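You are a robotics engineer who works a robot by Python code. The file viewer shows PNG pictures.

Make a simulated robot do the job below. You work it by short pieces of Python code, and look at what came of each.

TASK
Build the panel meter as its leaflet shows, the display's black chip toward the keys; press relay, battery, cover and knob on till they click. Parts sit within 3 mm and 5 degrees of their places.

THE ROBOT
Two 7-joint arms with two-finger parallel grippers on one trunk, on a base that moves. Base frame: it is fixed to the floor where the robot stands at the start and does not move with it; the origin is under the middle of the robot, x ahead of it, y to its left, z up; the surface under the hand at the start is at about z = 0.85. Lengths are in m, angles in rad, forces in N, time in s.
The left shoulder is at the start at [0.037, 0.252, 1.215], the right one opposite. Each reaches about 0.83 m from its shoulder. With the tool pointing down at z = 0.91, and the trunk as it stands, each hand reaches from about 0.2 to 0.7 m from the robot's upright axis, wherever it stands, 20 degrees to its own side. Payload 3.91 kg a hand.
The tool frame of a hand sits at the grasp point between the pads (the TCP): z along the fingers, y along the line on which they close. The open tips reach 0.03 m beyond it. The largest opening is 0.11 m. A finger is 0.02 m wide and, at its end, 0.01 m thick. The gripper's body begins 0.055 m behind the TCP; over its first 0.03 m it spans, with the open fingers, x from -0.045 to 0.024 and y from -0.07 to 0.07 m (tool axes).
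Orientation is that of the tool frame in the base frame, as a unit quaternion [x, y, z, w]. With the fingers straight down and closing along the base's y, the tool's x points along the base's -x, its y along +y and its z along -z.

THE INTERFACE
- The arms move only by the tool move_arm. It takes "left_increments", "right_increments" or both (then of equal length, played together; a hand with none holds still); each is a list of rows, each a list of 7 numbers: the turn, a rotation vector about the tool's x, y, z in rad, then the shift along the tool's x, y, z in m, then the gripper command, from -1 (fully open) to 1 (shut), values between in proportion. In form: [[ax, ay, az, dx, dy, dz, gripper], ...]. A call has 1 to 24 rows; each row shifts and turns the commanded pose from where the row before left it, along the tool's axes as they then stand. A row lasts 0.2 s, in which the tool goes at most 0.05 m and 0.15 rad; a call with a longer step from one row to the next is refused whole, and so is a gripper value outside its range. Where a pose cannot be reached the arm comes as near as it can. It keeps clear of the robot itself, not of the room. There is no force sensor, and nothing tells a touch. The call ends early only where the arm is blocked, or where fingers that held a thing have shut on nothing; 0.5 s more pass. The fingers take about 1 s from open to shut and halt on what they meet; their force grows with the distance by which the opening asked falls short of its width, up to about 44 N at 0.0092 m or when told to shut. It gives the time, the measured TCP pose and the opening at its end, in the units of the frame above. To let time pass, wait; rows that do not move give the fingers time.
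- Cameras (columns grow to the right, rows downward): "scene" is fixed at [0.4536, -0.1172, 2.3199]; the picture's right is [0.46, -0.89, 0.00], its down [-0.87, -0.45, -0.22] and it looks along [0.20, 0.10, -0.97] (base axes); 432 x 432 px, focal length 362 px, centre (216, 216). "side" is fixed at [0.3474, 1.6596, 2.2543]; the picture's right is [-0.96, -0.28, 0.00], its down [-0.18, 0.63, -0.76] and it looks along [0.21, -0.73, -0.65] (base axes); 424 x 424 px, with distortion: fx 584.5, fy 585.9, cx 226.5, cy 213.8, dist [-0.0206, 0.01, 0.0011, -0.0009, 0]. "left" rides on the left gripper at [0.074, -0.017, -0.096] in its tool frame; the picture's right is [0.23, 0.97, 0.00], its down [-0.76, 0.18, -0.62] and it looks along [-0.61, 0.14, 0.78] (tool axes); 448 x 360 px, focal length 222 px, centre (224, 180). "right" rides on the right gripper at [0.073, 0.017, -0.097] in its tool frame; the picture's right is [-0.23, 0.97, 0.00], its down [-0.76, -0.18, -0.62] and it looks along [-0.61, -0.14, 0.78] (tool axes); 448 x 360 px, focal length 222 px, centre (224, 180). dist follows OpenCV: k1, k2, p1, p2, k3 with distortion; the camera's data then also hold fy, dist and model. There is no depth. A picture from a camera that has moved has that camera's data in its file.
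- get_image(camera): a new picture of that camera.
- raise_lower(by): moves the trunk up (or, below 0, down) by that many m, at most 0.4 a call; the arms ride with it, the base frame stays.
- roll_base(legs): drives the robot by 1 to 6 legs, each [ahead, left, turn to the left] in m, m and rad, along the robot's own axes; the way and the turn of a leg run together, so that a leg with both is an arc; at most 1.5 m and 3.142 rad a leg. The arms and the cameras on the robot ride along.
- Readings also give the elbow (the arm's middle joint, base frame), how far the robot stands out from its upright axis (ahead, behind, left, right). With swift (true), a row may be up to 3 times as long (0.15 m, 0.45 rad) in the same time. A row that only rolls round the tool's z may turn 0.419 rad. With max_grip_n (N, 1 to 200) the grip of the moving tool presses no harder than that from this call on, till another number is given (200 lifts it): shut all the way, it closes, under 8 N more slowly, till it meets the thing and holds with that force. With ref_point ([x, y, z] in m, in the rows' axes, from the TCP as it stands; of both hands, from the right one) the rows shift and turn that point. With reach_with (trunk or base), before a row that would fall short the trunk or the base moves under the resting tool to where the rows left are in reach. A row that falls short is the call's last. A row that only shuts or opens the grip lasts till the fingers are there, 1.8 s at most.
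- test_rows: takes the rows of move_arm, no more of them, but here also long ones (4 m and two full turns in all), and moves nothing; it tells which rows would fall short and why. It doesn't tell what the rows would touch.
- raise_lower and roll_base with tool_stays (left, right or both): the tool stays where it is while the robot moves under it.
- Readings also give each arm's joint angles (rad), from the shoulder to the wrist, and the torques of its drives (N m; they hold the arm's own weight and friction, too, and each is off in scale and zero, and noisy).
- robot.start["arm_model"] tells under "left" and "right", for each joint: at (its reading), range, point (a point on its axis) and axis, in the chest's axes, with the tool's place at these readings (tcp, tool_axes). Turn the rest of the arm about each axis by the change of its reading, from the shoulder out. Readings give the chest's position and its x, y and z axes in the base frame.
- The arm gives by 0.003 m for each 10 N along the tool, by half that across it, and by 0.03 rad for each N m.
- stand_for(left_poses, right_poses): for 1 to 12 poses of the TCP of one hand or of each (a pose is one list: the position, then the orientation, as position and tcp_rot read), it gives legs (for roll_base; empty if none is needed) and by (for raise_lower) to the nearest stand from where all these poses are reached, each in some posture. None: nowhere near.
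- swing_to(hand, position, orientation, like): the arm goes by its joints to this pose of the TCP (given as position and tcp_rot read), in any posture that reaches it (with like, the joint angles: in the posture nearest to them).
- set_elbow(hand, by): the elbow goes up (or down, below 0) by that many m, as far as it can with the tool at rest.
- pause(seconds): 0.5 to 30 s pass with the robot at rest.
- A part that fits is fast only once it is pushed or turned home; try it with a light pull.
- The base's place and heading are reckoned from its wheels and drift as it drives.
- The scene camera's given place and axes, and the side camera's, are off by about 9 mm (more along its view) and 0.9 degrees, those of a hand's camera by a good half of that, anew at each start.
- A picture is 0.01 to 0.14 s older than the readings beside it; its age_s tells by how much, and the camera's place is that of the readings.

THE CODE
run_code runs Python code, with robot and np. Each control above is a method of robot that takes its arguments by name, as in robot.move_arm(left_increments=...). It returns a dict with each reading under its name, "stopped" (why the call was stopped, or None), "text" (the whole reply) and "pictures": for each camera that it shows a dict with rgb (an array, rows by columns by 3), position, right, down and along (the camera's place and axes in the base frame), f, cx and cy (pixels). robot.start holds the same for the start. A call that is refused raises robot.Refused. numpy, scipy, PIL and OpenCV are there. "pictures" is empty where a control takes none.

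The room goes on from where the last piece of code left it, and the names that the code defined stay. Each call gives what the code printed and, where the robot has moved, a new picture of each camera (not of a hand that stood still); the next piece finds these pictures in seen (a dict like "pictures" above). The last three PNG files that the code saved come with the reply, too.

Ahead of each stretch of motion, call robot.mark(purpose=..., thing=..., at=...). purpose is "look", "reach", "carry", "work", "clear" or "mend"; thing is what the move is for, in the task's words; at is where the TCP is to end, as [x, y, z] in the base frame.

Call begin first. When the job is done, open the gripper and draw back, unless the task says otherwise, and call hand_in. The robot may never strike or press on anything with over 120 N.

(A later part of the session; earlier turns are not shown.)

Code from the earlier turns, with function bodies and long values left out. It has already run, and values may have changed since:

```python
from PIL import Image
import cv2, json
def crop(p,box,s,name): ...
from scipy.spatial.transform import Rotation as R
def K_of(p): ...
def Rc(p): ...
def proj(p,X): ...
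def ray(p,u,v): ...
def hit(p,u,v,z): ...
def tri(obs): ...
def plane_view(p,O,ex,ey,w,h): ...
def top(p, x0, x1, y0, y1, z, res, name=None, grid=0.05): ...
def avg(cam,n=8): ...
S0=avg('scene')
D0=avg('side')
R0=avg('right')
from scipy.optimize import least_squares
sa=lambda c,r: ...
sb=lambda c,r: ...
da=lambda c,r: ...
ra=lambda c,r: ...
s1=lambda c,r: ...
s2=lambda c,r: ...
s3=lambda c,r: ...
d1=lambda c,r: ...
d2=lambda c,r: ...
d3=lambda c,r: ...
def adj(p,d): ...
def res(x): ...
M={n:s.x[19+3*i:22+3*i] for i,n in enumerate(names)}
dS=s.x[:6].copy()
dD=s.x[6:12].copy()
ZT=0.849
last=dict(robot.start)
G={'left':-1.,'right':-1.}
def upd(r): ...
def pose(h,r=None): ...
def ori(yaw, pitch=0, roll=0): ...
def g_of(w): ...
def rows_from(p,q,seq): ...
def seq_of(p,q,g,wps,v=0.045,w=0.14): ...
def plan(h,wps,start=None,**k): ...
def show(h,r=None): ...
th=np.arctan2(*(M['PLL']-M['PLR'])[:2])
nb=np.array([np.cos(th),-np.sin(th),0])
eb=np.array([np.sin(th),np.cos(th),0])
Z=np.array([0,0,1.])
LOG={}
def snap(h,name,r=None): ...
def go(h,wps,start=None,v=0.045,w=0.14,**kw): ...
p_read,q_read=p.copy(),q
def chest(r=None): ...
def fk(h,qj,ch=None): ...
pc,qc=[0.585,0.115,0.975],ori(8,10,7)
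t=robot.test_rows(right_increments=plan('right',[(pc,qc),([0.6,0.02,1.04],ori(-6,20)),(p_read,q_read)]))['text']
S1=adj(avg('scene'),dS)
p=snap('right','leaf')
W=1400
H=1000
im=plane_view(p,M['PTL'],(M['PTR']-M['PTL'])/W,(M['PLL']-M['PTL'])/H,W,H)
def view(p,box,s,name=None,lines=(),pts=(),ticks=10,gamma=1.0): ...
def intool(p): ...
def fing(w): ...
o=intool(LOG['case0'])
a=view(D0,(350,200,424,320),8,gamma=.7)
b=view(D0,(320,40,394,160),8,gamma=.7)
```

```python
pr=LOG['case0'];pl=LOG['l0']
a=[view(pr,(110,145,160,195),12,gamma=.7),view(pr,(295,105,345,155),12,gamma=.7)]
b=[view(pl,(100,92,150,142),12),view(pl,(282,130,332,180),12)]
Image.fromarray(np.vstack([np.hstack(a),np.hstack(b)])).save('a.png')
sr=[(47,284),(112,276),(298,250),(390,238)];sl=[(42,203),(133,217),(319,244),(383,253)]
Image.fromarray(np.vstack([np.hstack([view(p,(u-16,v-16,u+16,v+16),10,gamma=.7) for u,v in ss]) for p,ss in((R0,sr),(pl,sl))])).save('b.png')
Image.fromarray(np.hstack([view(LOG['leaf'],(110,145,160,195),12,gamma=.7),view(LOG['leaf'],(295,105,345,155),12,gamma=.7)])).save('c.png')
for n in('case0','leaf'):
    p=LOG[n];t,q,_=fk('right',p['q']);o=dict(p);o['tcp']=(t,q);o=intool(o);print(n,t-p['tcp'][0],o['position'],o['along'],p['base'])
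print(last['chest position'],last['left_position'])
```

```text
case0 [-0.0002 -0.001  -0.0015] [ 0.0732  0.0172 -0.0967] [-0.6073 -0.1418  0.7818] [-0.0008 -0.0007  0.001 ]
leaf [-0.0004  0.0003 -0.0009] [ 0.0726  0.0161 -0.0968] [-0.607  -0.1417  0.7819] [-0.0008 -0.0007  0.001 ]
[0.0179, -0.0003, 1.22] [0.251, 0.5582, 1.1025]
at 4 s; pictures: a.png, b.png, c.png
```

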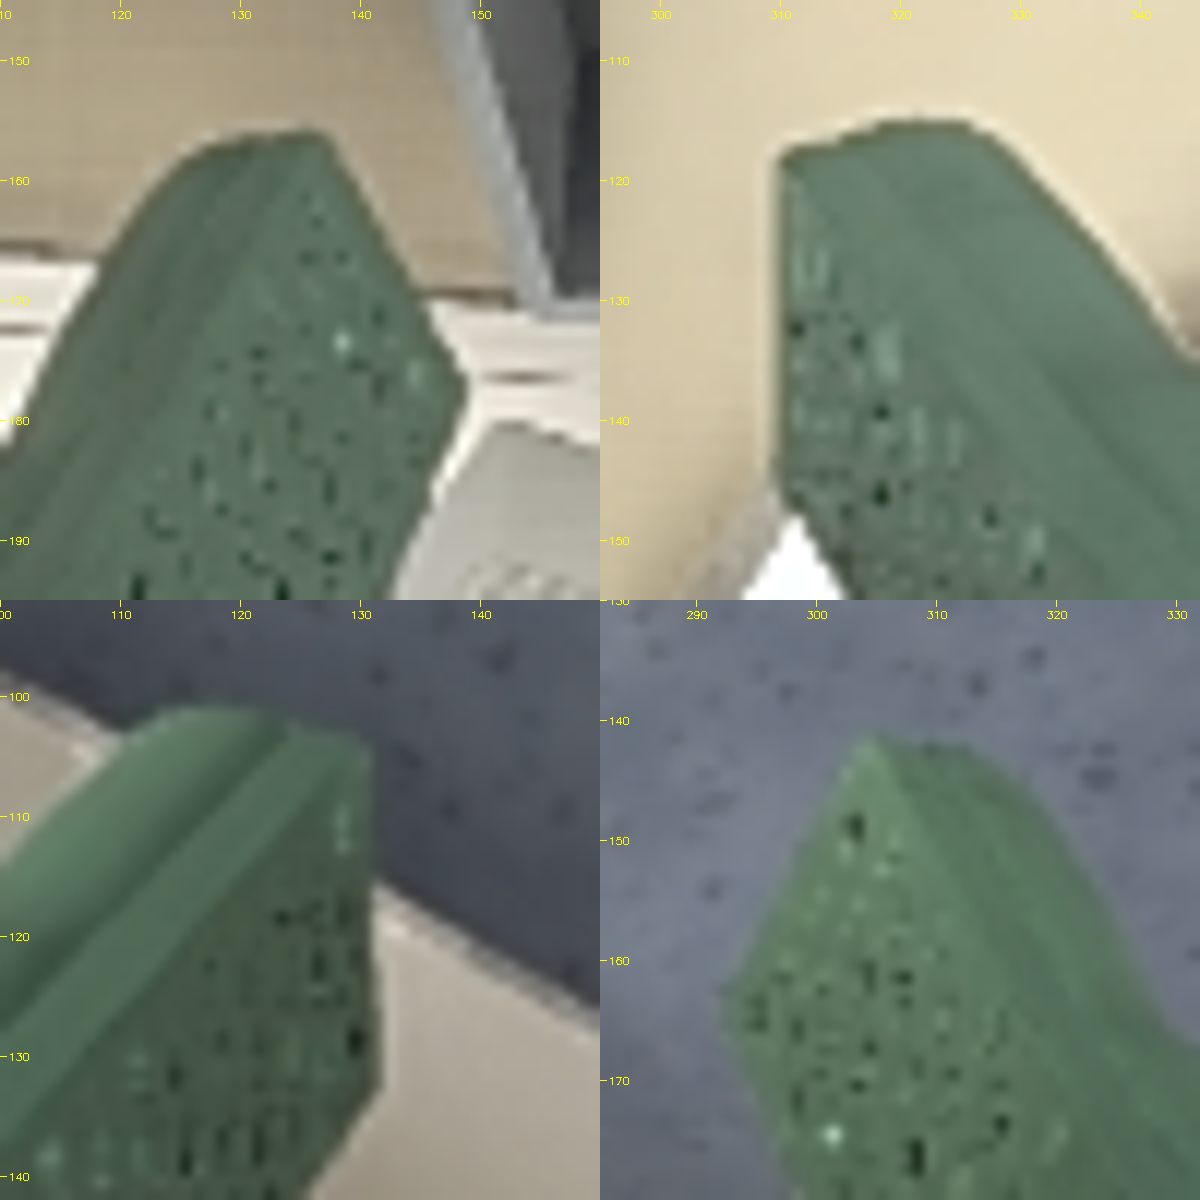

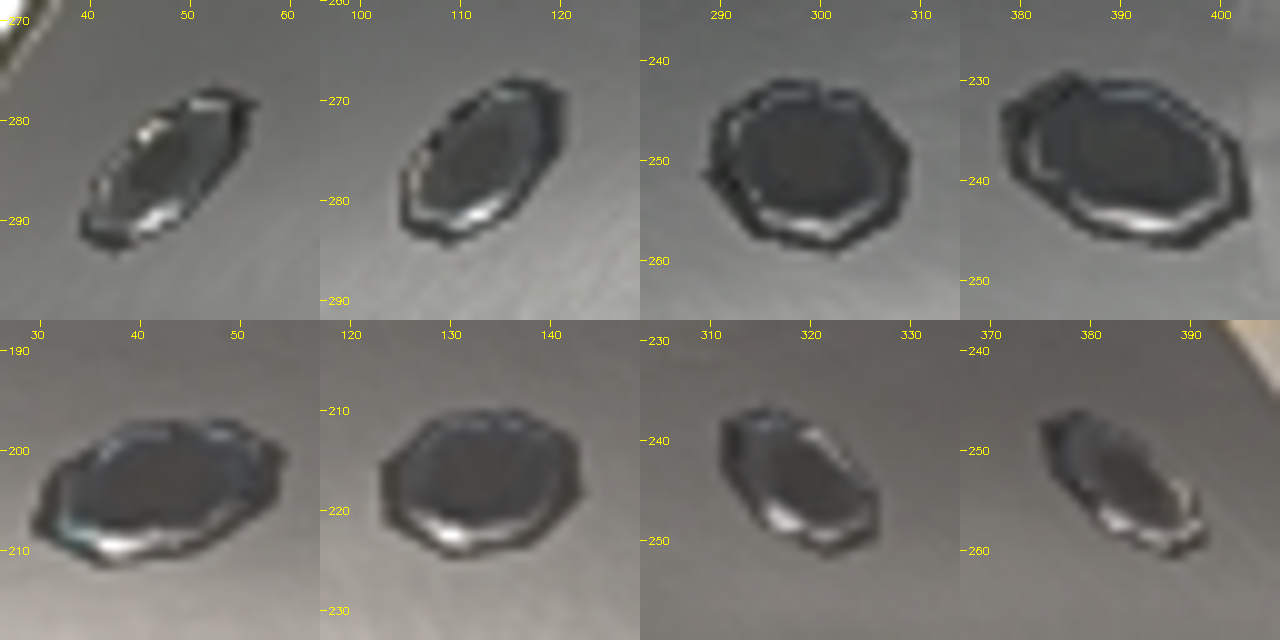

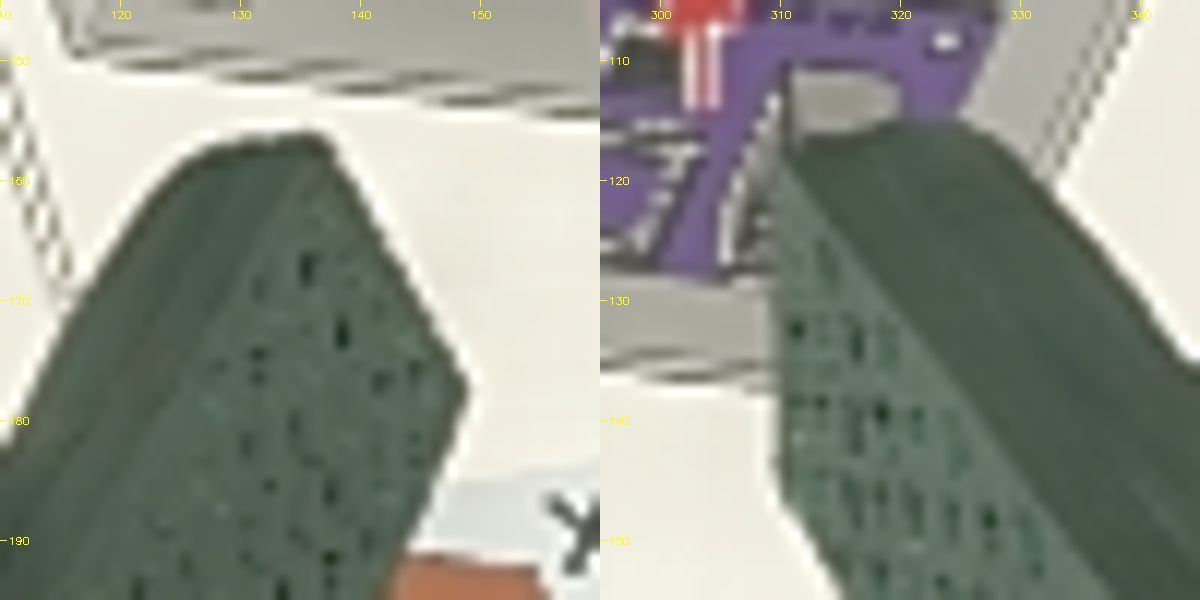

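```python
def ortho(Mx):
    u,s_,vt=np.linalg.svd(np.array(Mx,float));return u@vt
def nomcam(h):
    s_=1 if h=='right' else -1
    A=ortho([[-.2277*s_,.9737,0],[-.7612,-.178*s_,-.6236],[-.6072,-.142*s_,.7818]])
    return dict(position=np.array([.0733,.017*s_,-.0965]),right=A[0],down=A[1],along=A[2],f=222.,cx=224.,cy=180.)
FO={'right':dict(t=[(136.9,155.7),(149.3,177.6),(309.8,117.7),(309.7,146.2)],s=[(47.6,285.0),(112.2,276.0),(298.7,250.3),(390.4,238.0)],e=[(119.7,249.2),(351.6,213.4)]),
'left':dict(t=[(130.9,103.7),(131.9,132.8),(304.2,141.0),(291.8,163.5)],s=[(42.0,204.0),(133.2,217.0),(319.0,244.0),(383.3,253.3)],e=[(94.5,186.3),(316.3,221.8)])}
def fres(x):
    a,tz,w2,sx,sz,y1,y2,a2=x[12:20];r=[(a-.0097)/.0005,(tz-.03)/.0005,(w2-.0551)/.0003,(a2-a)/.001,(sx-.024)/.002]
    for i,h in enumerate(('right','left')):
        d=x[6*i:6*i+6];c=adj(nomcam(h),d);o=FO[h]
        r+=list(d[:3]/.004)+list(d[3:]/.008)
        r+=list((proj(c,[[a,-w2,tz],[-a,-w2,tz],[a,w2,tz],[-a,w2,tz]])-o['t']).ravel()/.4)
        r+=list((proj(c,[[sx,-y2,sz],[sx,-y1,sz],[sx,y1,sz],[sx,y2,sz]])-o['s']).ravel()/.4)
        r+=list((proj(c,[[-a2,-w2,x[20+2*i]],[-a2,w2,x[21+2*i]]])-o['e']).ravel()/.5)
    return np.array(r)
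sf=least_squares(fres,np.r_[np.zeros(12),.0097,.03,.055,.024,-.06,.028,.056,.01,[-.03]*4])
print(sf.x[:12].reshape(2,6),sf.x[12:]);print(np.round(sf.fun,1))
print(np.sqrt(np.diag(np.linalg.inv(sf.jac.T@sf.jac)))[:12])
view(LOG['case0'],(110,15,305,180),7,'a.png',gamma=.65)
view(S0,(148,208,200,260),18,'b.png',gamma=.7)
view(D0,(254,196,306,244),18,'c.png',gamma=.7)
```

```text
[[-0.0012  0.0009  0.0021 -0.005   0.0025  0.0042]
 [-0.0052  0.0047 -0.0031 -0.0024 -0.0086  0.005 ]] [ 0.0096  0.03    0.0552  0.0231 -0.0633  0.0247  0.045   0.0095 -0.0284 -0.0286 -0.0228 -0.0229]
[-0.3  0.   0.2 -0.1 -0.4 -0.3  0.2  0.5 -0.6  0.3  0.5  0.2 -0.5  0.9  0.7 -0.3  0.5 -0.2 -1.1 -0.2 -0.3  0.1  0.1  0.2  0.4  0.1 -0.2 -0.4 -0.2 -0.5  0.3
 -1.3  1.2 -0.8 -0.3 -1.1  0.6 -0.5  0.1 -0.3 -0.5 -0.3 -0.5  0.8  1.4  0.4 -0.1 -0.2  0.2 -0.3 -0.2  0.4 -0.1 -0.1 -0.1 -0.1  0.1]
[0.0007 0.0004 0.0009 0.0017 0.005  0.0022 0.0007 0.0003 0.0009 0.0015 0.005  0.0018]
at 4 s; pictures: a.png, b.png, c.png
```

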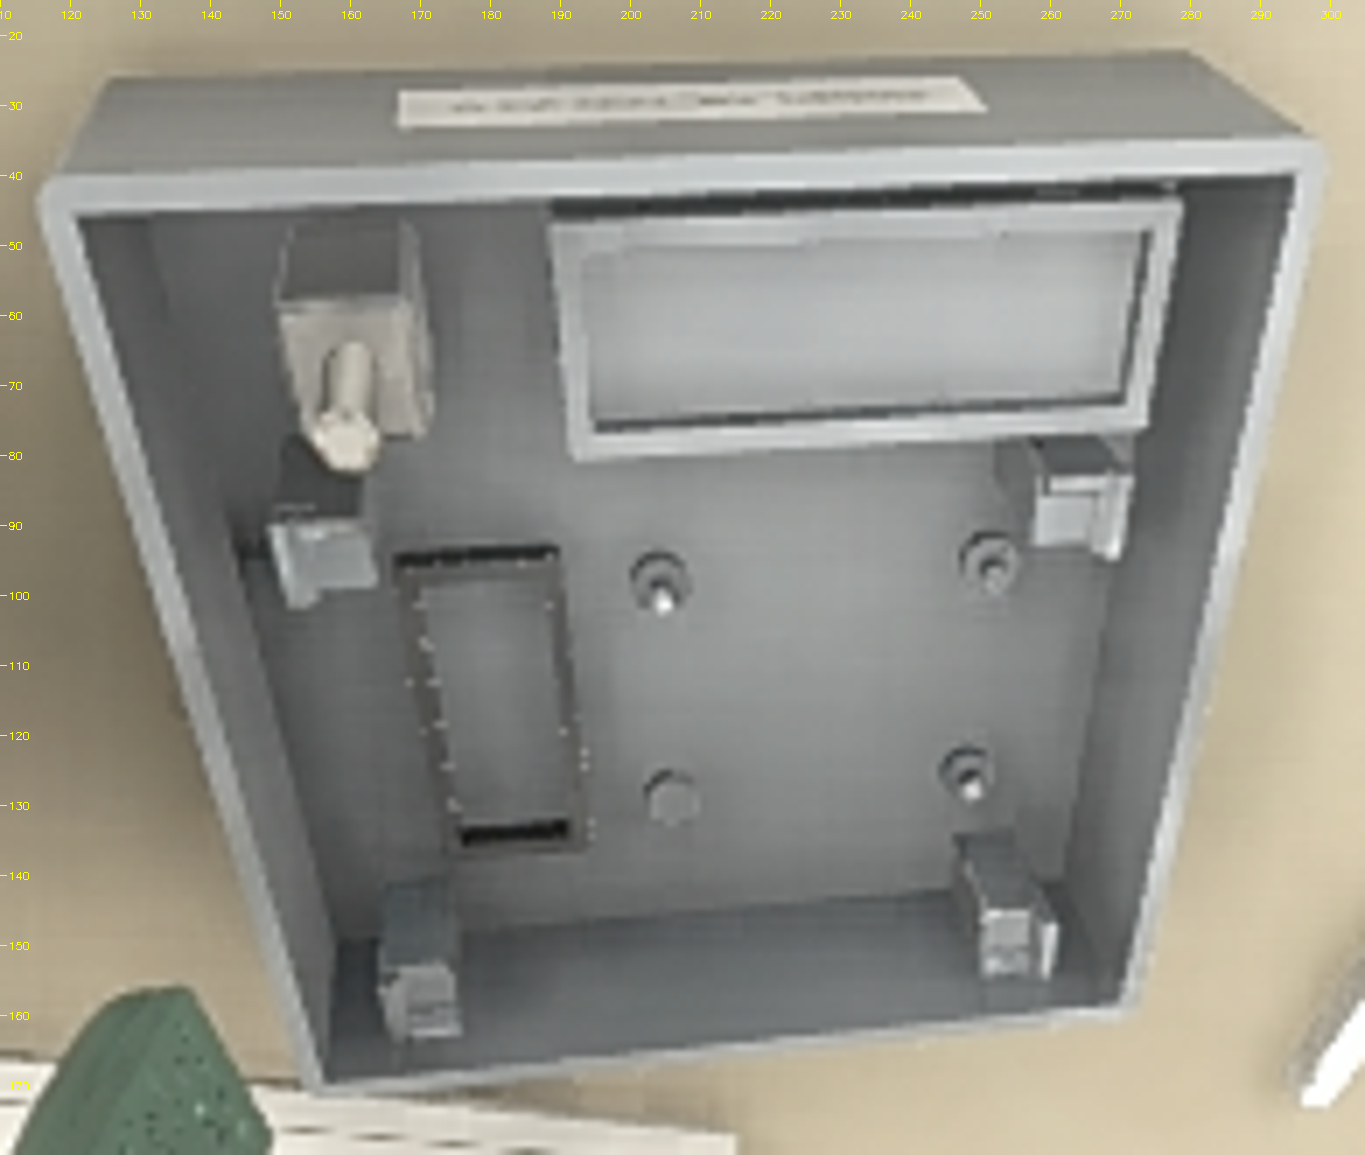

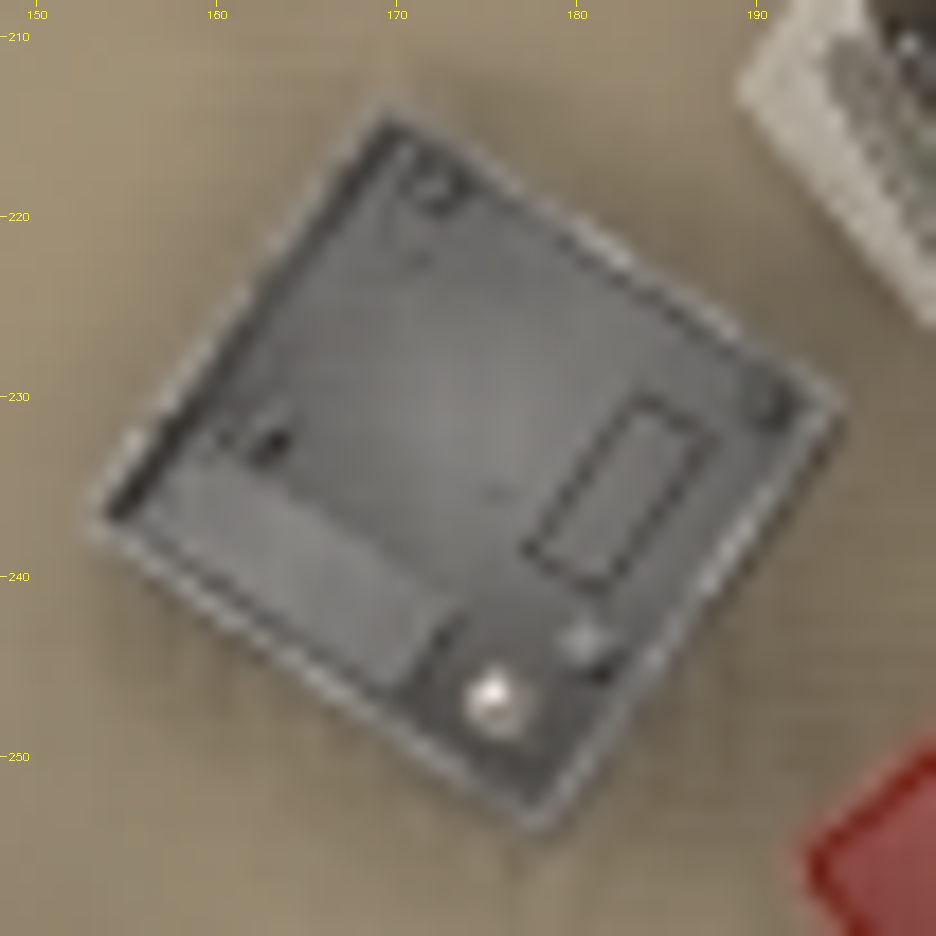

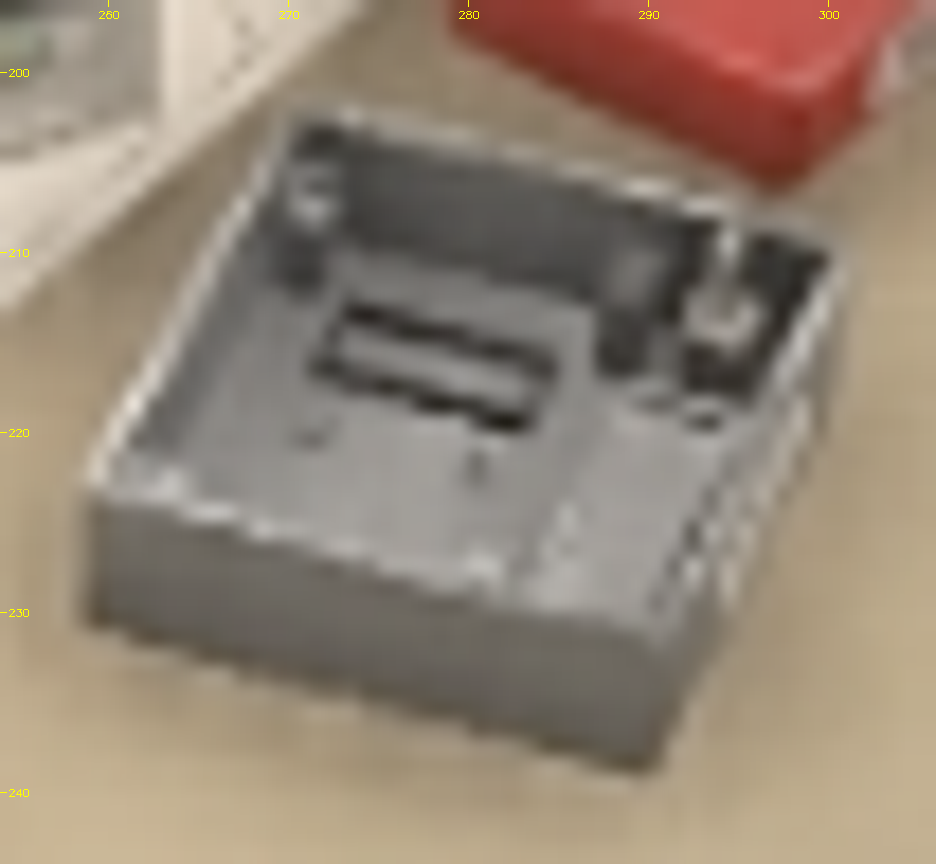

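```python
CAL={'right':sf.x[:6].copy(),'left':sf.x[6:12].copy()}
def toolpose(p):
    h=p['hand'];n=nomcam(h)
    q2=R.from_matrix(ortho(Rc(p)).T@Rc(n));t2=p['position']-q2.apply(n['position'])
    t,q=p['tcp']; return (t+t2)/2, R.concatenate([q,q2]).mean()
def camat(h,t,q,rgb=None,cal=None):
    c=adj(nomcam(h),CAL[h] if cal is None else cal);c['position']=t+q.apply(c['position'])
    for k in('right','down','along'): c[k]=q.apply(c[k])
    c['rgb']=rgb;c['tool']=(t,q);c['hand']=h;return c
def cam(n):
    p=LOG[n];return camat(p['hand'],*toolpose(p),p['rgb'])
def tcam(n):
    p=LOG[n];return camat(p['hand'],np.zeros(3),R.identity(),p['rgb'])
LOG['r0']=dict(R0,tcp=pose('right',robot.start),hand='right')
c0=cam('case0');c1=cam('r0')
def px(box,s,pts): return np.array(pts,float)/s+box[:2]
def xf(ps,X):
    return R.from_euler('z',ps[3]).apply(np.array(X,float))+np.array(ps[:3])
o0=px((110,15),7,[(77,216),(1296,176),(1120,1003),(326,1083),(33,178),(1333,135),(1138,1017),(308,1099),(108,78),(1190,50),(335,944),(1063,879)])
o1=px((0,0),2.5,[(945,252),(921,236),(751,258),(763,275),(751,410)])
def cres(x):
    ps=x[:4];a,b,t,H,f=x[4:9];A=a+t;B=b+t
    X=xf(ps,[[-a,-b,H],[-a,b,H],[a,b,H],[a,-b,H],[-A,-B,H],[-A,B,H],[A,B,H],[A,-B,H],[-A,-B+.001,0],[-A,B-.001,0],[a,-b,f],[a,b,f]])
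    return np.r_[(proj(c0,X)-o0).ravel()/.4,(proj(adj(c1,x[9:15]),X[[5,9,8,4,7]])-o1).ravel()/.7,x[9:12]/.001,x[12:15]/.003,(ps[2]-.85)/.002]
sc=least_squares(cres,np.r_[.6,.13,.85,-.07,.056,.06,.003,.04,.003,np.zeros(6)])
print(sc.x,np.degrees(sc.x[3]),np.round(sc.fun,1))
CP=sc.x[:4].copy()
def local(c,ps):
    Q=R.from_euler('z',-ps[3]);o=dict(c);o['position']=Q.apply(c['position']-ps[:3])
    for k in('right','down','along'): o[k]=Q.apply(c[k])
    return o
cl=local(c0,CP);print(cl['position'])
def H_(c,r,z): return np.round(hit(cl,*px((110,15),7,(c,r)),z/1000)*1000,1)
for nm,pp,zs in [('holder base FL,FR',[(556,545),(394,554)],[3]),('holder top outer',[(560,560),(394,568),(595,850),(441,860)],[6,7,8]),('holder inner back bottom',[(568,819),(459,827)],[3]),('holder inner back top',[(571,839),(459,846)],[7,8]),
 ('standoff tops',[(661,588),(991,568),(969,777),(672,801)],[5,7]),('pin tips',[(664,603),(999,579),(973,790)],[10,12]),('tray outer',[(550,226),(1184,199),(1146,427),(573,462)],[24,28,32]),('tray inner',[(578,254),(1150,231),(1122,403),(595,433)],[28]),
 ('shaft',[(350,440)],[45,50,55]),('pot top',[(279,300),(415,296),(433,432),(302,440)],[20,25,30]),('post base BL',[(955,835),(1012,831)],[3]),('post top BL',[(981,912),(1035,908)],[22,26,30]),('post top FL',[(1037,547),(1090,543),(1040,492),(1092,490)],[26]),('post top FR',[(377,585),(320,590)],[26]),('post top BR',[(452,960)],[26])]:
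    for z in zs: print(nm,[H_(*a,z).tolist() for a in pp])
```

```text
[ 0.5995  0.1217  0.8485 -0.1049  0.0549  0.059   0.003   0.0385  0.0067  0.0006  0.0005  0.0004  0.0014 -0.0028 -0.0002] -6.008488489824254 [ 0.5 -0.1 -0.2 -0.8  0.3 -0.1  0.  -0.2 -0.2  0.3 -0.4  1.  -0.5 -0.4  0.3  0.4 -1.  -0.5  1.1  0.1  0.2  0.1 -0.1 -0.1  1.3  0.6 -2.1 -0.3  0.1 -0.5  1.1
  0.8  0.2  0.1  0.6  0.5  0.4  0.5 -0.9 -0.1 -0.8]
[-0.0988 -0.0201  0.2083]
holder base FL,FR [[-5.1, -18.4, 3.0], [-5.2, -39.7, 3.0]]
holder top outer [[-4.4, -18.1, 6.0], [-4.7, -39.7, 6.0], [41.8, -17.3, 6.0], [41.3, -40.6, 6.0]]
holder top outer [[-4.9, -18.1, 7.0], [-5.2, -39.6, 7.0], [41.1, -17.3, 7.0], [40.6, -40.5, 7.0]]
holder top outer [[-5.3, -18.1, 8.0], [-5.6, -39.5, 8.0], [40.5, -17.3, 8.0], [39.9, -40.4, 8.0]]
holder inner back bottom [[37.9, -20.9, 3.0], [37.7, -37.4, 3.0]]
holder inner back top [[38.8, -20.7, 7.0], [38.4, -37.5, 7.0]]
holder inner back top [[38.1, -20.7, 8.0], [37.7, -37.4, 8.0]]
standoff tops [[0.9, -4.8, 5.0], [1.1, 41.6, 5.0], [34.9, 41.6, 5.0], [34.8, -4.9, 5.0]]
standoff tops [[-0.1, -5.0, 7.0], [0.1, 41.0, 7.0], [33.6, 41.0, 7.0], [33.5, -5.1, 7.0]]
pin tips [[0.6, -4.9, 10.0], [0.3, 41.4, 10.0], [34.0, 40.9, 10.0]]
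pin tips [[-0.4, -5.1, 12.0], [-0.7, 40.8, 12.0], [32.6, 40.3, 12.0]]
tray outer [[-48.7, -15.8, 24.0], [-49.0, 53.4, 24.0], [-24.8, 53.4, 24.0], [-24.3, -15.6, 24.0]]
tray outer [[-49.8, -15.9, 28.0], [-50.1, 51.8, 28.0], [-26.4, 51.8, 28.0], [-25.9, -15.7, 28.0]]
tray outer [[-50.8, -16.0, 32.0], [-51.2, 50.2, 32.0], [-28.0, 50.2, 32.0], [-27.6, -15.8, 32.0]]
tray inner [[-47.1, -13.3, 28.0], [-47.2, 48.5, 28.0], [-29.3, 48.4, 28.0], [-29.0, -13.0, 28.0]]
shaft [[-36.1, -37.9, 45.0]]
shaft [[-38.1, -37.4, 50.0]]
shaft [[-40.0, -36.8, 55.0]]
pot top [[-41.5, -45.2, 20.0], [-41.3, -30.9, 20.0], [-27.0, -31.2, 20.0], [-26.8, -45.9, 20.0]]
pot top [[-43.0, -44.6, 25.0], [-42.8, -30.6, 25.0], [-28.9, -30.9, 25.0], [-28.8, -45.3, 25.0]]
pot top [[-44.5, -43.9, 30.0], [-44.4, -30.3, 30.0], [-30.8, -30.6, 30.0], [-30.7, -44.6, 30.0]]
post base BL [[46.9, 40.9, 3.0], [47.1, 50.4, 3.0]]
post top BL [[48.1, 40.6, 22.0], [48.3, 49.3, 22.0]]
post top BL [[45.0, 39.3, 26.0], [45.2, 47.8, 26.0]]
post top BL [[41.8, 38.0, 30.0], [42.0, 46.3, 30.0]]
post top FL [[-11.6, 40.9, 26.0], [-11.7, 47.8, 26.0], [-18.5, 40.4, 26.0], [-18.4, 47.0, 26.0]]
post top FR [[-12.1, -40.1, 26.0], [-11.9, -46.7, 26.0]]
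post top BR [[44.8, -39.7, 26.0]]
at 4 s; pictures: none, as the robot has not moved
```

```python
def B(n,e,z=0): return n*nb+e*eb+z*Z
def NE(p): return np.array([p[:2]@nb[:2],p[:2]@eb[:2]])
M['QLR']=hit(S1,260+617/7,290+557/7,ZT+.002);M['QLL']=np.array([.619,-.322,.851])
def boxpts(lo,hi,d=.006):
    g=[np.linspace(a,b,max(2,int(abs(b-a)/d)+1)) for a,b in zip(lo,hi)];return np.array(np.meshgrid(*g)).reshape(3,-1).T
def handpts(w):
    return {'fing':np.vstack([boxpts([-.01,s*w/2,.01],[.01,s*(w/2+.01),.03]) for s in(1,-1)]+[boxpts([-.01,s*w/2,-.055],[.01,s*(w/2+.016),.01]) for s in(1,-1)]),
     'rail':boxpts([-.024,-.07,-.085],[.024,.07,-.055]),'box':boxpts([-.045,-.035,-.125],[-.024,.035,-.07]),'env':boxpts([-.045,-.07,-.085],[.024,.07,-.055]),
     'wrist':boxpts([-.045,-.05,-.235],[.045,.05,-.12],.01),'cam':boxpts([.055,-.04,-.125],[.1,.04,-.08],.01)}
def dquad(X,O,A,Bv):
    u=A-O;v=Bv-O;s_=np.clip((X-O)@u/(u@u),0,1);t=np.clip((X-O)@v/(v@v),0,1)
    return np.linalg.norm(X-O-np.outer(s_,u)-np.outer(t,v),axis=1).min()
LEAF=[('PLL','PLR','PTL'),('QLR','QLL','QTR'),('CLL','CLR','CTL')]
def clear(p,q,w):
    return {k:round(1000*min(dquad(q.apply(X)+p,*[M[a] for a in L]) for L in LEAF)) for k,X in handpts(w).items()}
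bat=hit(S1,260+683/7,290+613/7,ZT+.008);print(bat,M['QLR'])
for pit in(0,10,15,20,25):
    q=ori(-42,pit);p=np.array([*bat[:2],ZT+.006])-q.apply([0,0,.03]);print(pit,clear(p,q,.035))
view(S1,(335,355,375,395),22,'a.png')
```

```text
[ 0.4488 -0.7531  0.857 ] [ 0.4583 -0.7127  0.851 ]
0 {'fing': 8, 'rail': 0, 'box': 21, 'env': 0, 'wrist': 23, 'cam': 85}
10 {'fing': 7, 'rail': 13, 'box': 25, 'env': 0, 'wrist': 46, 'cam': 94}
15 {'fing': 7, 'rail': 20, 'box': 30, 'env': 6, 'wrist': 58, 'cam': 98}
20 {'fing': 7, 'rail': 26, 'box': 37, 'env': 14, 'wrist': 69, 'cam': 100}
25 {'fing': 7, 'rail': 32, 'box': 44, 'env': 21, 'wrist': 79, 'cam': 102}
at 4 s; pictures: a.png
```

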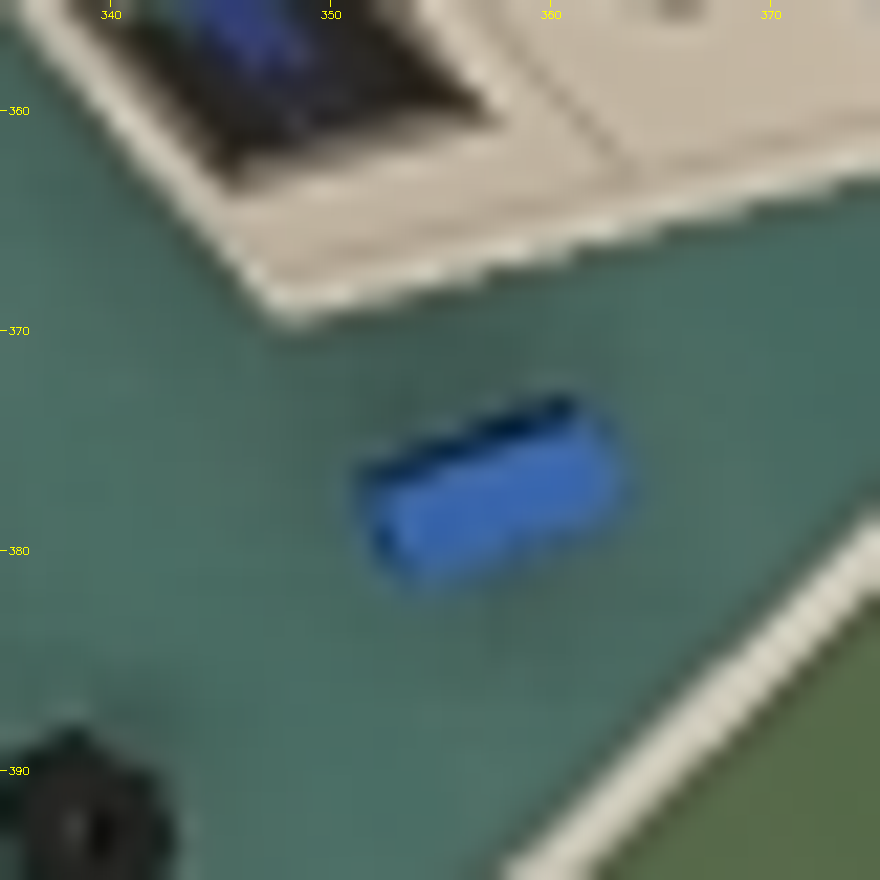

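```python
def base(): return np.array(last['robot x, y, heading'])
def leg_to(tg,fr=None):
    b=base() if fr is None else fr; d=R.from_euler('z',-b[2]).apply([tg[0]-b[0],tg[1]-b[1],0])[:2];t=tg[2]-b[2]
    V=np.eye(2) if abs(t)<1e-6 else np.array([[np.sin(t),np.cos(t)-1],[1-np.cos(t),np.sin(t)]])/t
    return [*map(float,np.linalg.solve(V,d)),float(t)]
def before(tg,p,q):
    b=base();Q=R.from_euler('z',b[2]-tg[2]);return Q.apply(np.array(p)-[tg[0],tg[1],0])+[b[0],b[1],0],Q*q
def stand(n,e,hd=None): return np.array([*B(n,e)[:2],-th if hd is None else np.radians(hd)])
def roll(*tgs,**kw):
    legs=[];fr=base()
    for tg in tgs: legs.append(leg_to(tg,fr));fr=tg
    r=upd(robot.roll_base(legs=legs,**kw));print(r['stopped'],'base',base(),NE(base()),'err',base()-tgs[-1],'out',r['stands out'],'t',r['t']);return r
tg=stand(.08,-.15)
qb=ori(-42,13);pb=np.array([*bat[:2],ZT+.008])-qb.apply([0,0,.03+.085])
p1,q1=before(tg,pb,qb);print(pb,p1,NE(p1))
mid=(B(.60,0.0,1.04),ori(-18,24),g_of(.034))
wps=[mid,(p1,q1,g_of(.034))]
print([min(clear(a,b,.11).values()) for a,b,g in seq_of(*pose('right'),-1,wps)])
t=robot.test_rows(right_increments=plan('right',wps))['text'];print(t)
if 'every row' in t:
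    robot.mark(purpose='reach',thing='battery',at=pb.tolist())
    go('right',wps);roll(tg);show('right');snap('right','bat0')
    view(cam('bat0'),(140,20,320,180),6,'a.png',pts=[bat])
```

```text
[ 0.4296 -0.7358  0.9691] [ 0.5996 -0.3634  0.9691] [ 0.6934 -0.1042]
[39, 49, 59, 72, 49, 21, 2, 2]
every row is in reach
right [ 0.5977 -0.3637  0.9691] ypr [-19.3212  12.9935   0.3487] w 0.0335 q [1.859, 0.838, -1.738, 1.381, -1.726, 1.25, -2.217] tau [18.25, -0.76, 7.78, -0.18, -0.35, -0.06, -0.17] elb [0.2832, -0.4765, 1.2073]
 err mm [-1.8997 -0.2691  0.0474] deg [ 0.3312 -0.109  -0.0554] t 5.9
None base [ 0.0145 -0.1675 -0.386 ] [ 0.078 -0.149] err [-0.0015  0.0017  0.0098] out [0.631, 0.28, 0.635, 0.549] t 8.5
right [ 0.4305 -0.727   0.9691] ypr [-41.5912  13.0735   0.1764] w 0.0335 q [1.859, 0.834, -1.74, 1.381, -1.73, 1.251, -2.213] tau [19.23, 0.12, 7.47, 0.49, -0.49, -0.13, -0.28] elb [0.0961, -0.7188, 1.206]
at 9 s; pictures: scene, right, left, side, a.png
```

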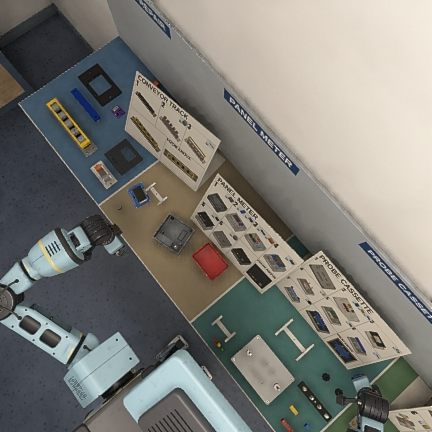

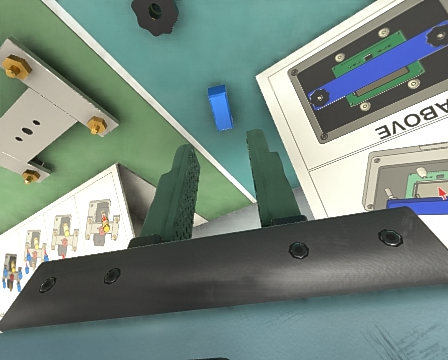

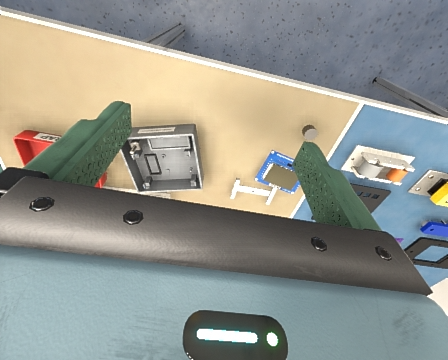

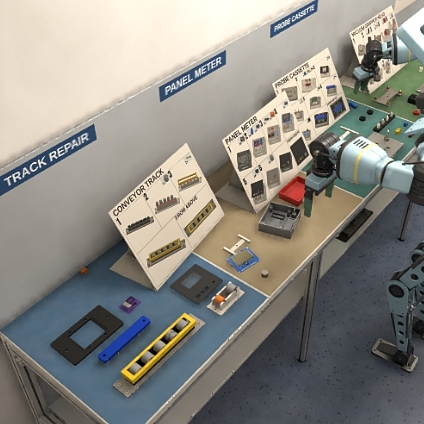

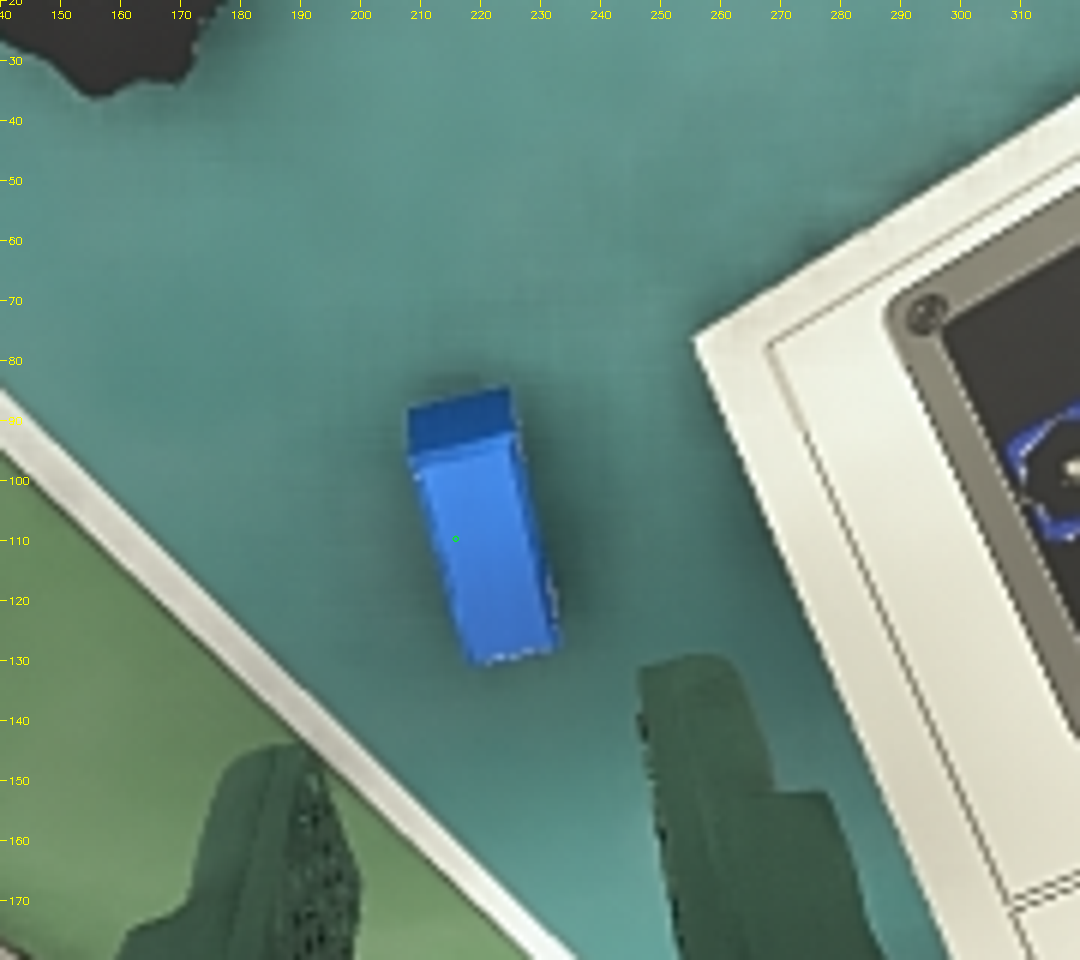

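```python
S2=adj(avg('scene'),dS);D2=adj(avg('side'),dD);snap('left','l1')
Image.fromarray(np.hstack([view(S0,(175,160,325,305),4.6),view(S2,(175,160,325,305),4.6)])).save('a.png')
Image.fromarray(np.hstack([view(D0,(205,80,345,230),5),view(D2,(205,80,345,230),5)])).save('b.png')
```

```text
at 9 s; pictures: a.png, b.png
```

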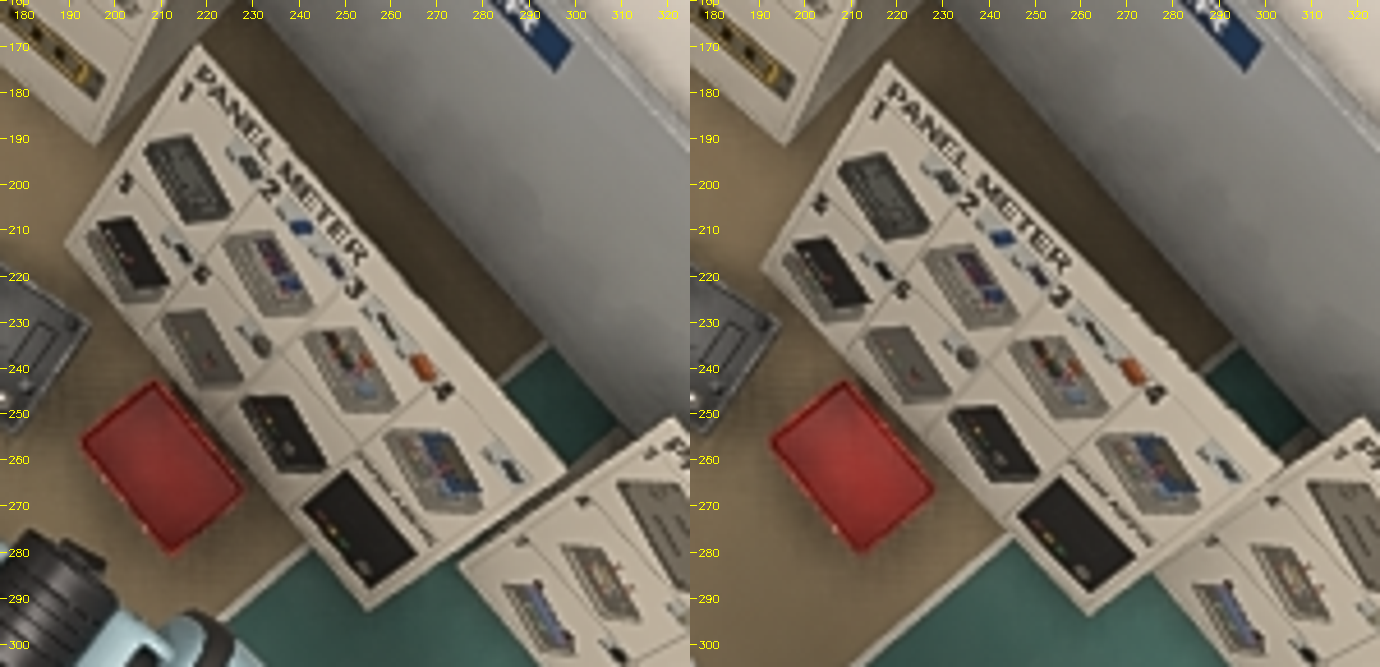

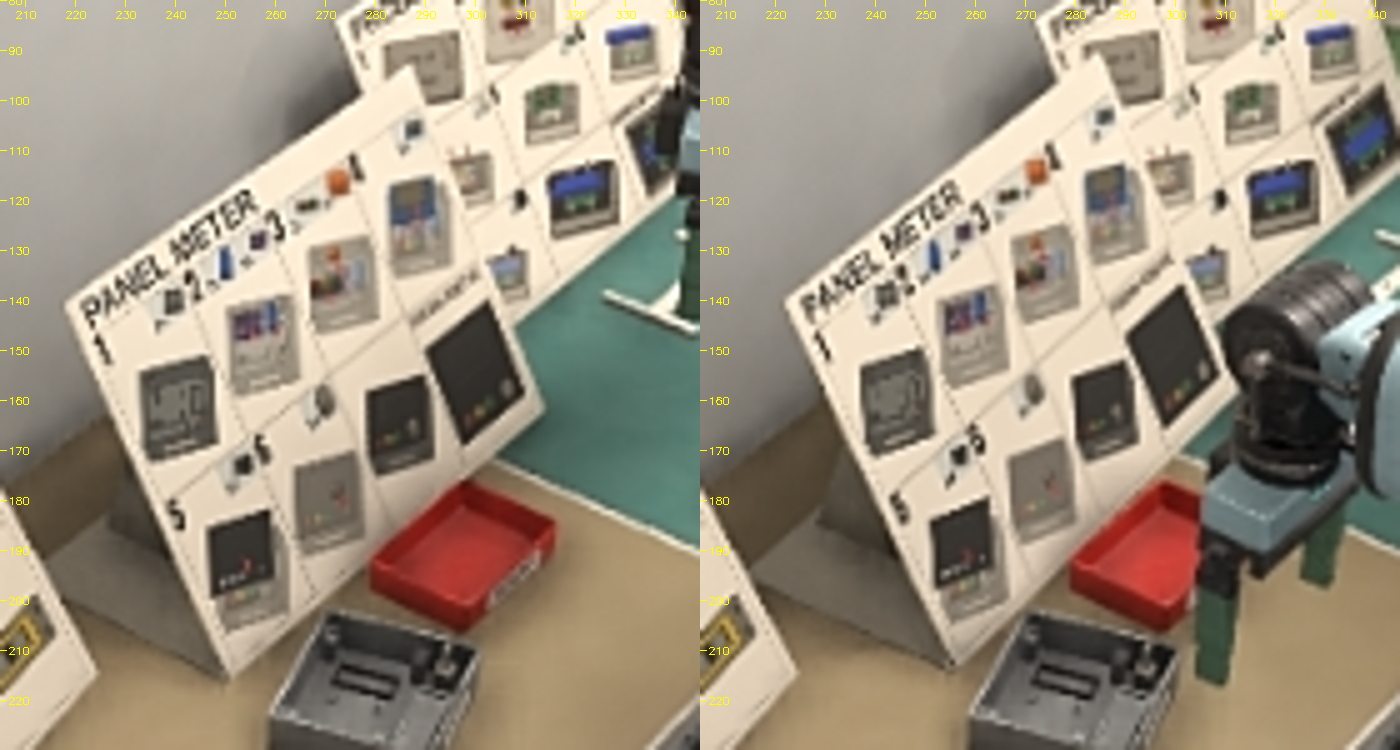

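```python
old={k:M[k].copy() for k in('PLL','PLR','PTL')}
M['PLL']=hit(S2,175+(761-690)/4.6,160+266/4.6,.851);M['PLR']=hit(S2,175+(1089-690)/4.6,160+616/4.6,.851);M['PTL']=hit(S2,175+(887-690)/4.6,160+60/4.6,1.112)
print({k:M[k]-old[k] for k in old})
from scipy.ndimage import map_coordinates, gaussian_filter1d
def find_edges(c,a,b,rng=2.5,step=1.5,trim=.12):
    ua,ub=proj(c,[a,b]);L=np.linalg.norm(ub-ua);d=(ub-ua)/L;nn=np.array([-d[1],d[0]])
    out=[];ts=np.arange(-rng-1,rng+1.01,.1);im=c['rgb'].astype(float)
    for f in np.linspace(trim,1-trim,max(3,min(25,int(L*(1-2*trim)/step)))):
        o=ua+f*(ub-ua)
        if not(2<o[0]<im.shape[1]-2 and 2<o[1]<im.shape[0]-2): continue
        pr=0
        for k in(-.7,0,.7):
            P_=o+k*d+np.outer(ts,nn)-.5
            pr=pr+np.stack([map_coordinates(im[...,j],[P_[:,1],P_[:,0]],order=1,mode='nearest') for j in range(3)],1)/3
        g=np.linalg.norm(gaussian_filter1d(pr,5,axis=0,order=1),axis=1)[10:-10];i=int(np.argmax(g))
        if 0<i<len(g)-1 and g[i]>.5: out.append(o+ts[10+i]*nn)
    return np.array(out).reshape(-1,2)
def edgefit(model,x0,prior=None,rngs=(2.5,1.5,1.2),verbose=True):
    x=np.array(x0,float)
    for rng in rngs:
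        E=[find_edges(c,a,b,rng) for c,a,b in model(x)]
        def rs(x,split=False):
            r=[]
            for (c,a,b),e in zip(model(x),E):
                ua,ub=proj(c,[a,b]);d=(ub-ua)/np.linalg.norm(ub-ua);r.append((e-ua)@[-d[1],d[0]])
            if split: return r
            r=np.concatenate([v/.3/np.sqrt(max(1,len(v)/3)) for v in r])
            return np.r_[r,prior(x)] if prior else r
        s_=least_squares(rs,x,loss='soft_l1',x_scale=1e-3);x=s_.x
    if verbose: print('edge res',[(len(v),round(float(v.mean()),2),round(float(v.std()),2)) if len(v) else None for v in rs(x,True)])
    return x
def box8(a,b,z0,z1): return np.array([[-a,-b,z0],[-a,b,z0],[a,b,z0],[a,-b,z0],[-a,-b,z1],[-a,b,z1],[a,b,z1],[a,-b,z1]])
cb=cam('bat0')
ob=px((140,20),6,[(407,408),(510,386),(407,455),(515,431),(560,651),(468,665)])
f=lambda x:np.r_[(proj(cb,xf([x[0],x[1],ZT,x[2]],box8(x[3],x[4],0,x[5])[[0,1,4,5,6,7]]))-ob).ravel()]
sb_=least_squares(f,[.45,-.75,-.73,.02,.0075,.014]);print(sb_.x,np.degrees(sb_.x[2]),sb_.fun)
def mb(x):
    X=xf([x[0],x[1],ZT,x[2]],box8(x[3],x[4],0,x[5]));return [(cb,X[i],X[j]) for i,j in((0,1),(4,5),(5,6),(6,7),(7,4),(0,4),(1,5))]
xb=edgefit(mb,sb_.x);print(xb,np.degrees(xb[2]))
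view(cb,(190,70,270,140),14,'a.png',[np.array([a,b]) for c,a,b in mb(xb)])
print(hit(cb,140+692/6,20+339/6,ZT+.002),M['QLR'])
```

```text
{'PLL': array([-0.0141, -0.0121, -0.0017]), 'PLR': array([ 0.0088, -0.0236, -0.0003]), 'PTL': array([-0.0099, -0.0033, -0.0007])}
[ 0.4532 -0.7504 -0.7561  0.0203  0.0081  0.0132] -43.3231802554901 [-0.0161  0.0694 -0.0792 -0.0602  0.1821 -0.0787  0.0127  0.0374  0.0002 -0.3412 -0.1192  0.3818]
edge res [(8, 0.0, 0.17), (8, 0.03, 0.1), (18, 0.34, 0.35), (7, 0.01, 0.23), (18, 0.32, 0.41), (3, 0.33, 0.05), (3, -0.64, 0.25)]
[ 0.4529 -0.7508 -0.7708  0.0202  0.0075  0.0133] -44.16287159605223
[ 0.4617 -0.7089  0.851 ] [ 0.4583 -0.7127  0.851 ]
at 9 s; pictures: a.png
```

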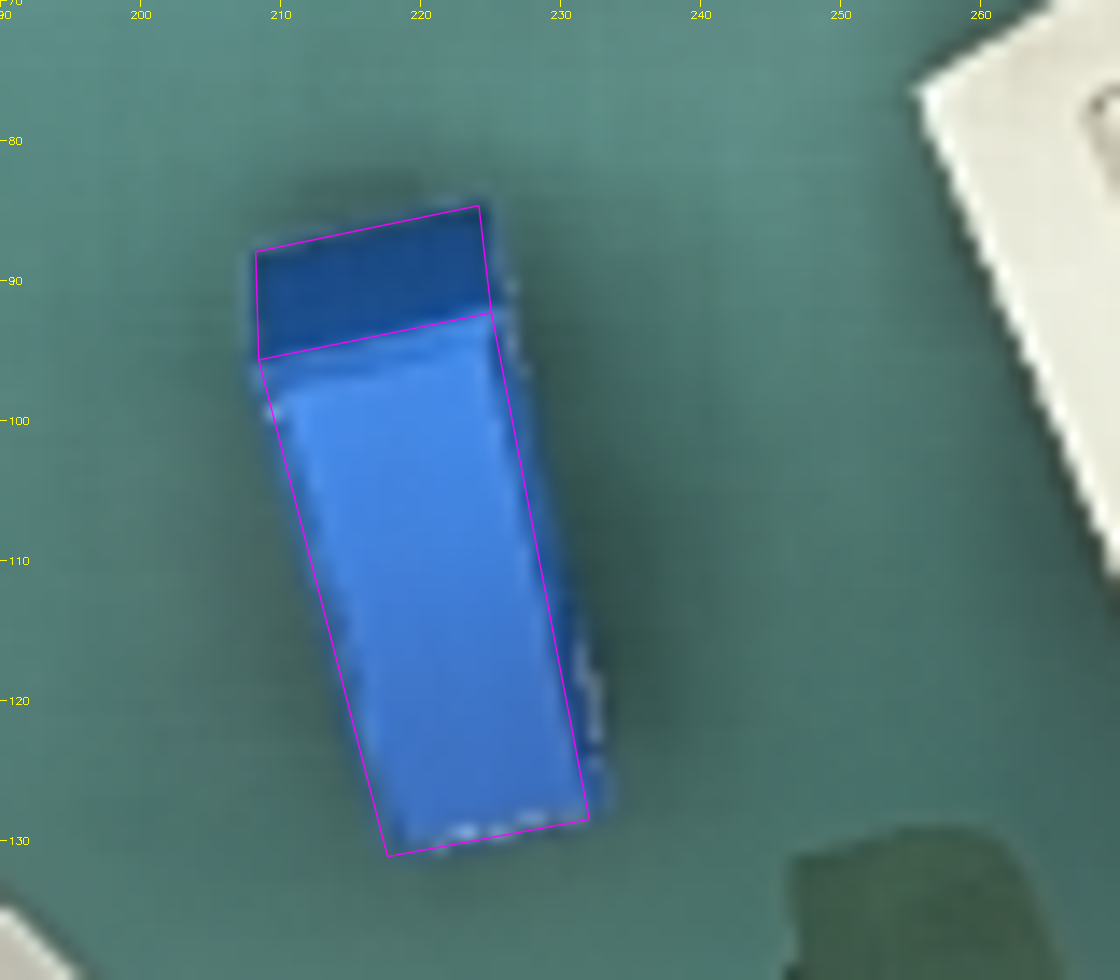

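```python
OFF=np.array([.0034,.0038,0])
def clear(p,q,w):
    return {k:round(1000*min(dquad(q.apply(X)+p-OFF,*[M[a] for a in L]) for L in LEAF)) for k,X in handpts(w).items() if k!='env'}
def safe_go(h,wps,minc=10,start=None,v=0.045,w=0.14,**kw):
    seq=seq_of(*(start or pose(h)),G[h],wps,v=.015,w=.07);w0=last[h+'_gripper_width']
    cs=[min(clear(a,b,max(0.004,(1-g)*.055) if i>len(seq)*.6 else max(w0,(1-g)*.055)).values()) for i,(a,b,g) in enumerate(seq)]
    t=robot.test_rows(**{h+'_increments':plan(h,wps,start=start,v=v,w=w)[:24]})['text']
    print('min clearance',min(cs),'|',t)
    if min(cs)<minc or 'every row' not in t: raise Exception('not moved: '+str(cs))
    return go(h,wps,start=start,v=v,w=w,**kw)
def tip2tcp(tip,q): return np.array(tip,float)-q.apply([0,0,.03])
qb=ori(-43.3,10);pg=tip2tcp([.4532,-.7504,ZT+.0083],qb)
robot.mark(purpose='reach',thing='battery',at=pg.tolist())
safe_go('right',[(pg-qb.apply([0,0,.025]),qb,g_of(.027),.03),(pg,qb,None,.0125)],minc=6)
snap('right','bat1');view(cam('bat1'),(170,90,290,190),10,'a.png',[xf([*sb_.x[:2],ZT,sb_.x[2]],box8(.0203,.0081,0,.0132)[[4,0,1,5,6,7,4,5]])])
```

```text
min clearance 11 | every row is in reach
right [ 0.4488 -0.7475  0.8863] ypr [-42.9973   9.9276  -0.1594] w 0.0262 q [1.702, 0.689, -1.733, 1.058, -1.682, 1.148, -2.356] tau [21.02, 0.9, 6.22, 0.91, -0.34, -0.2, -0.11] elb [0.1333, -0.6909, 1.1647]
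 err mm [-0.6087 -0.6727 -0.5442] deg [-0.0668  0.1618  0.3026] t 9.9
at 10 s; pictures: scene, right, side, a.png
```

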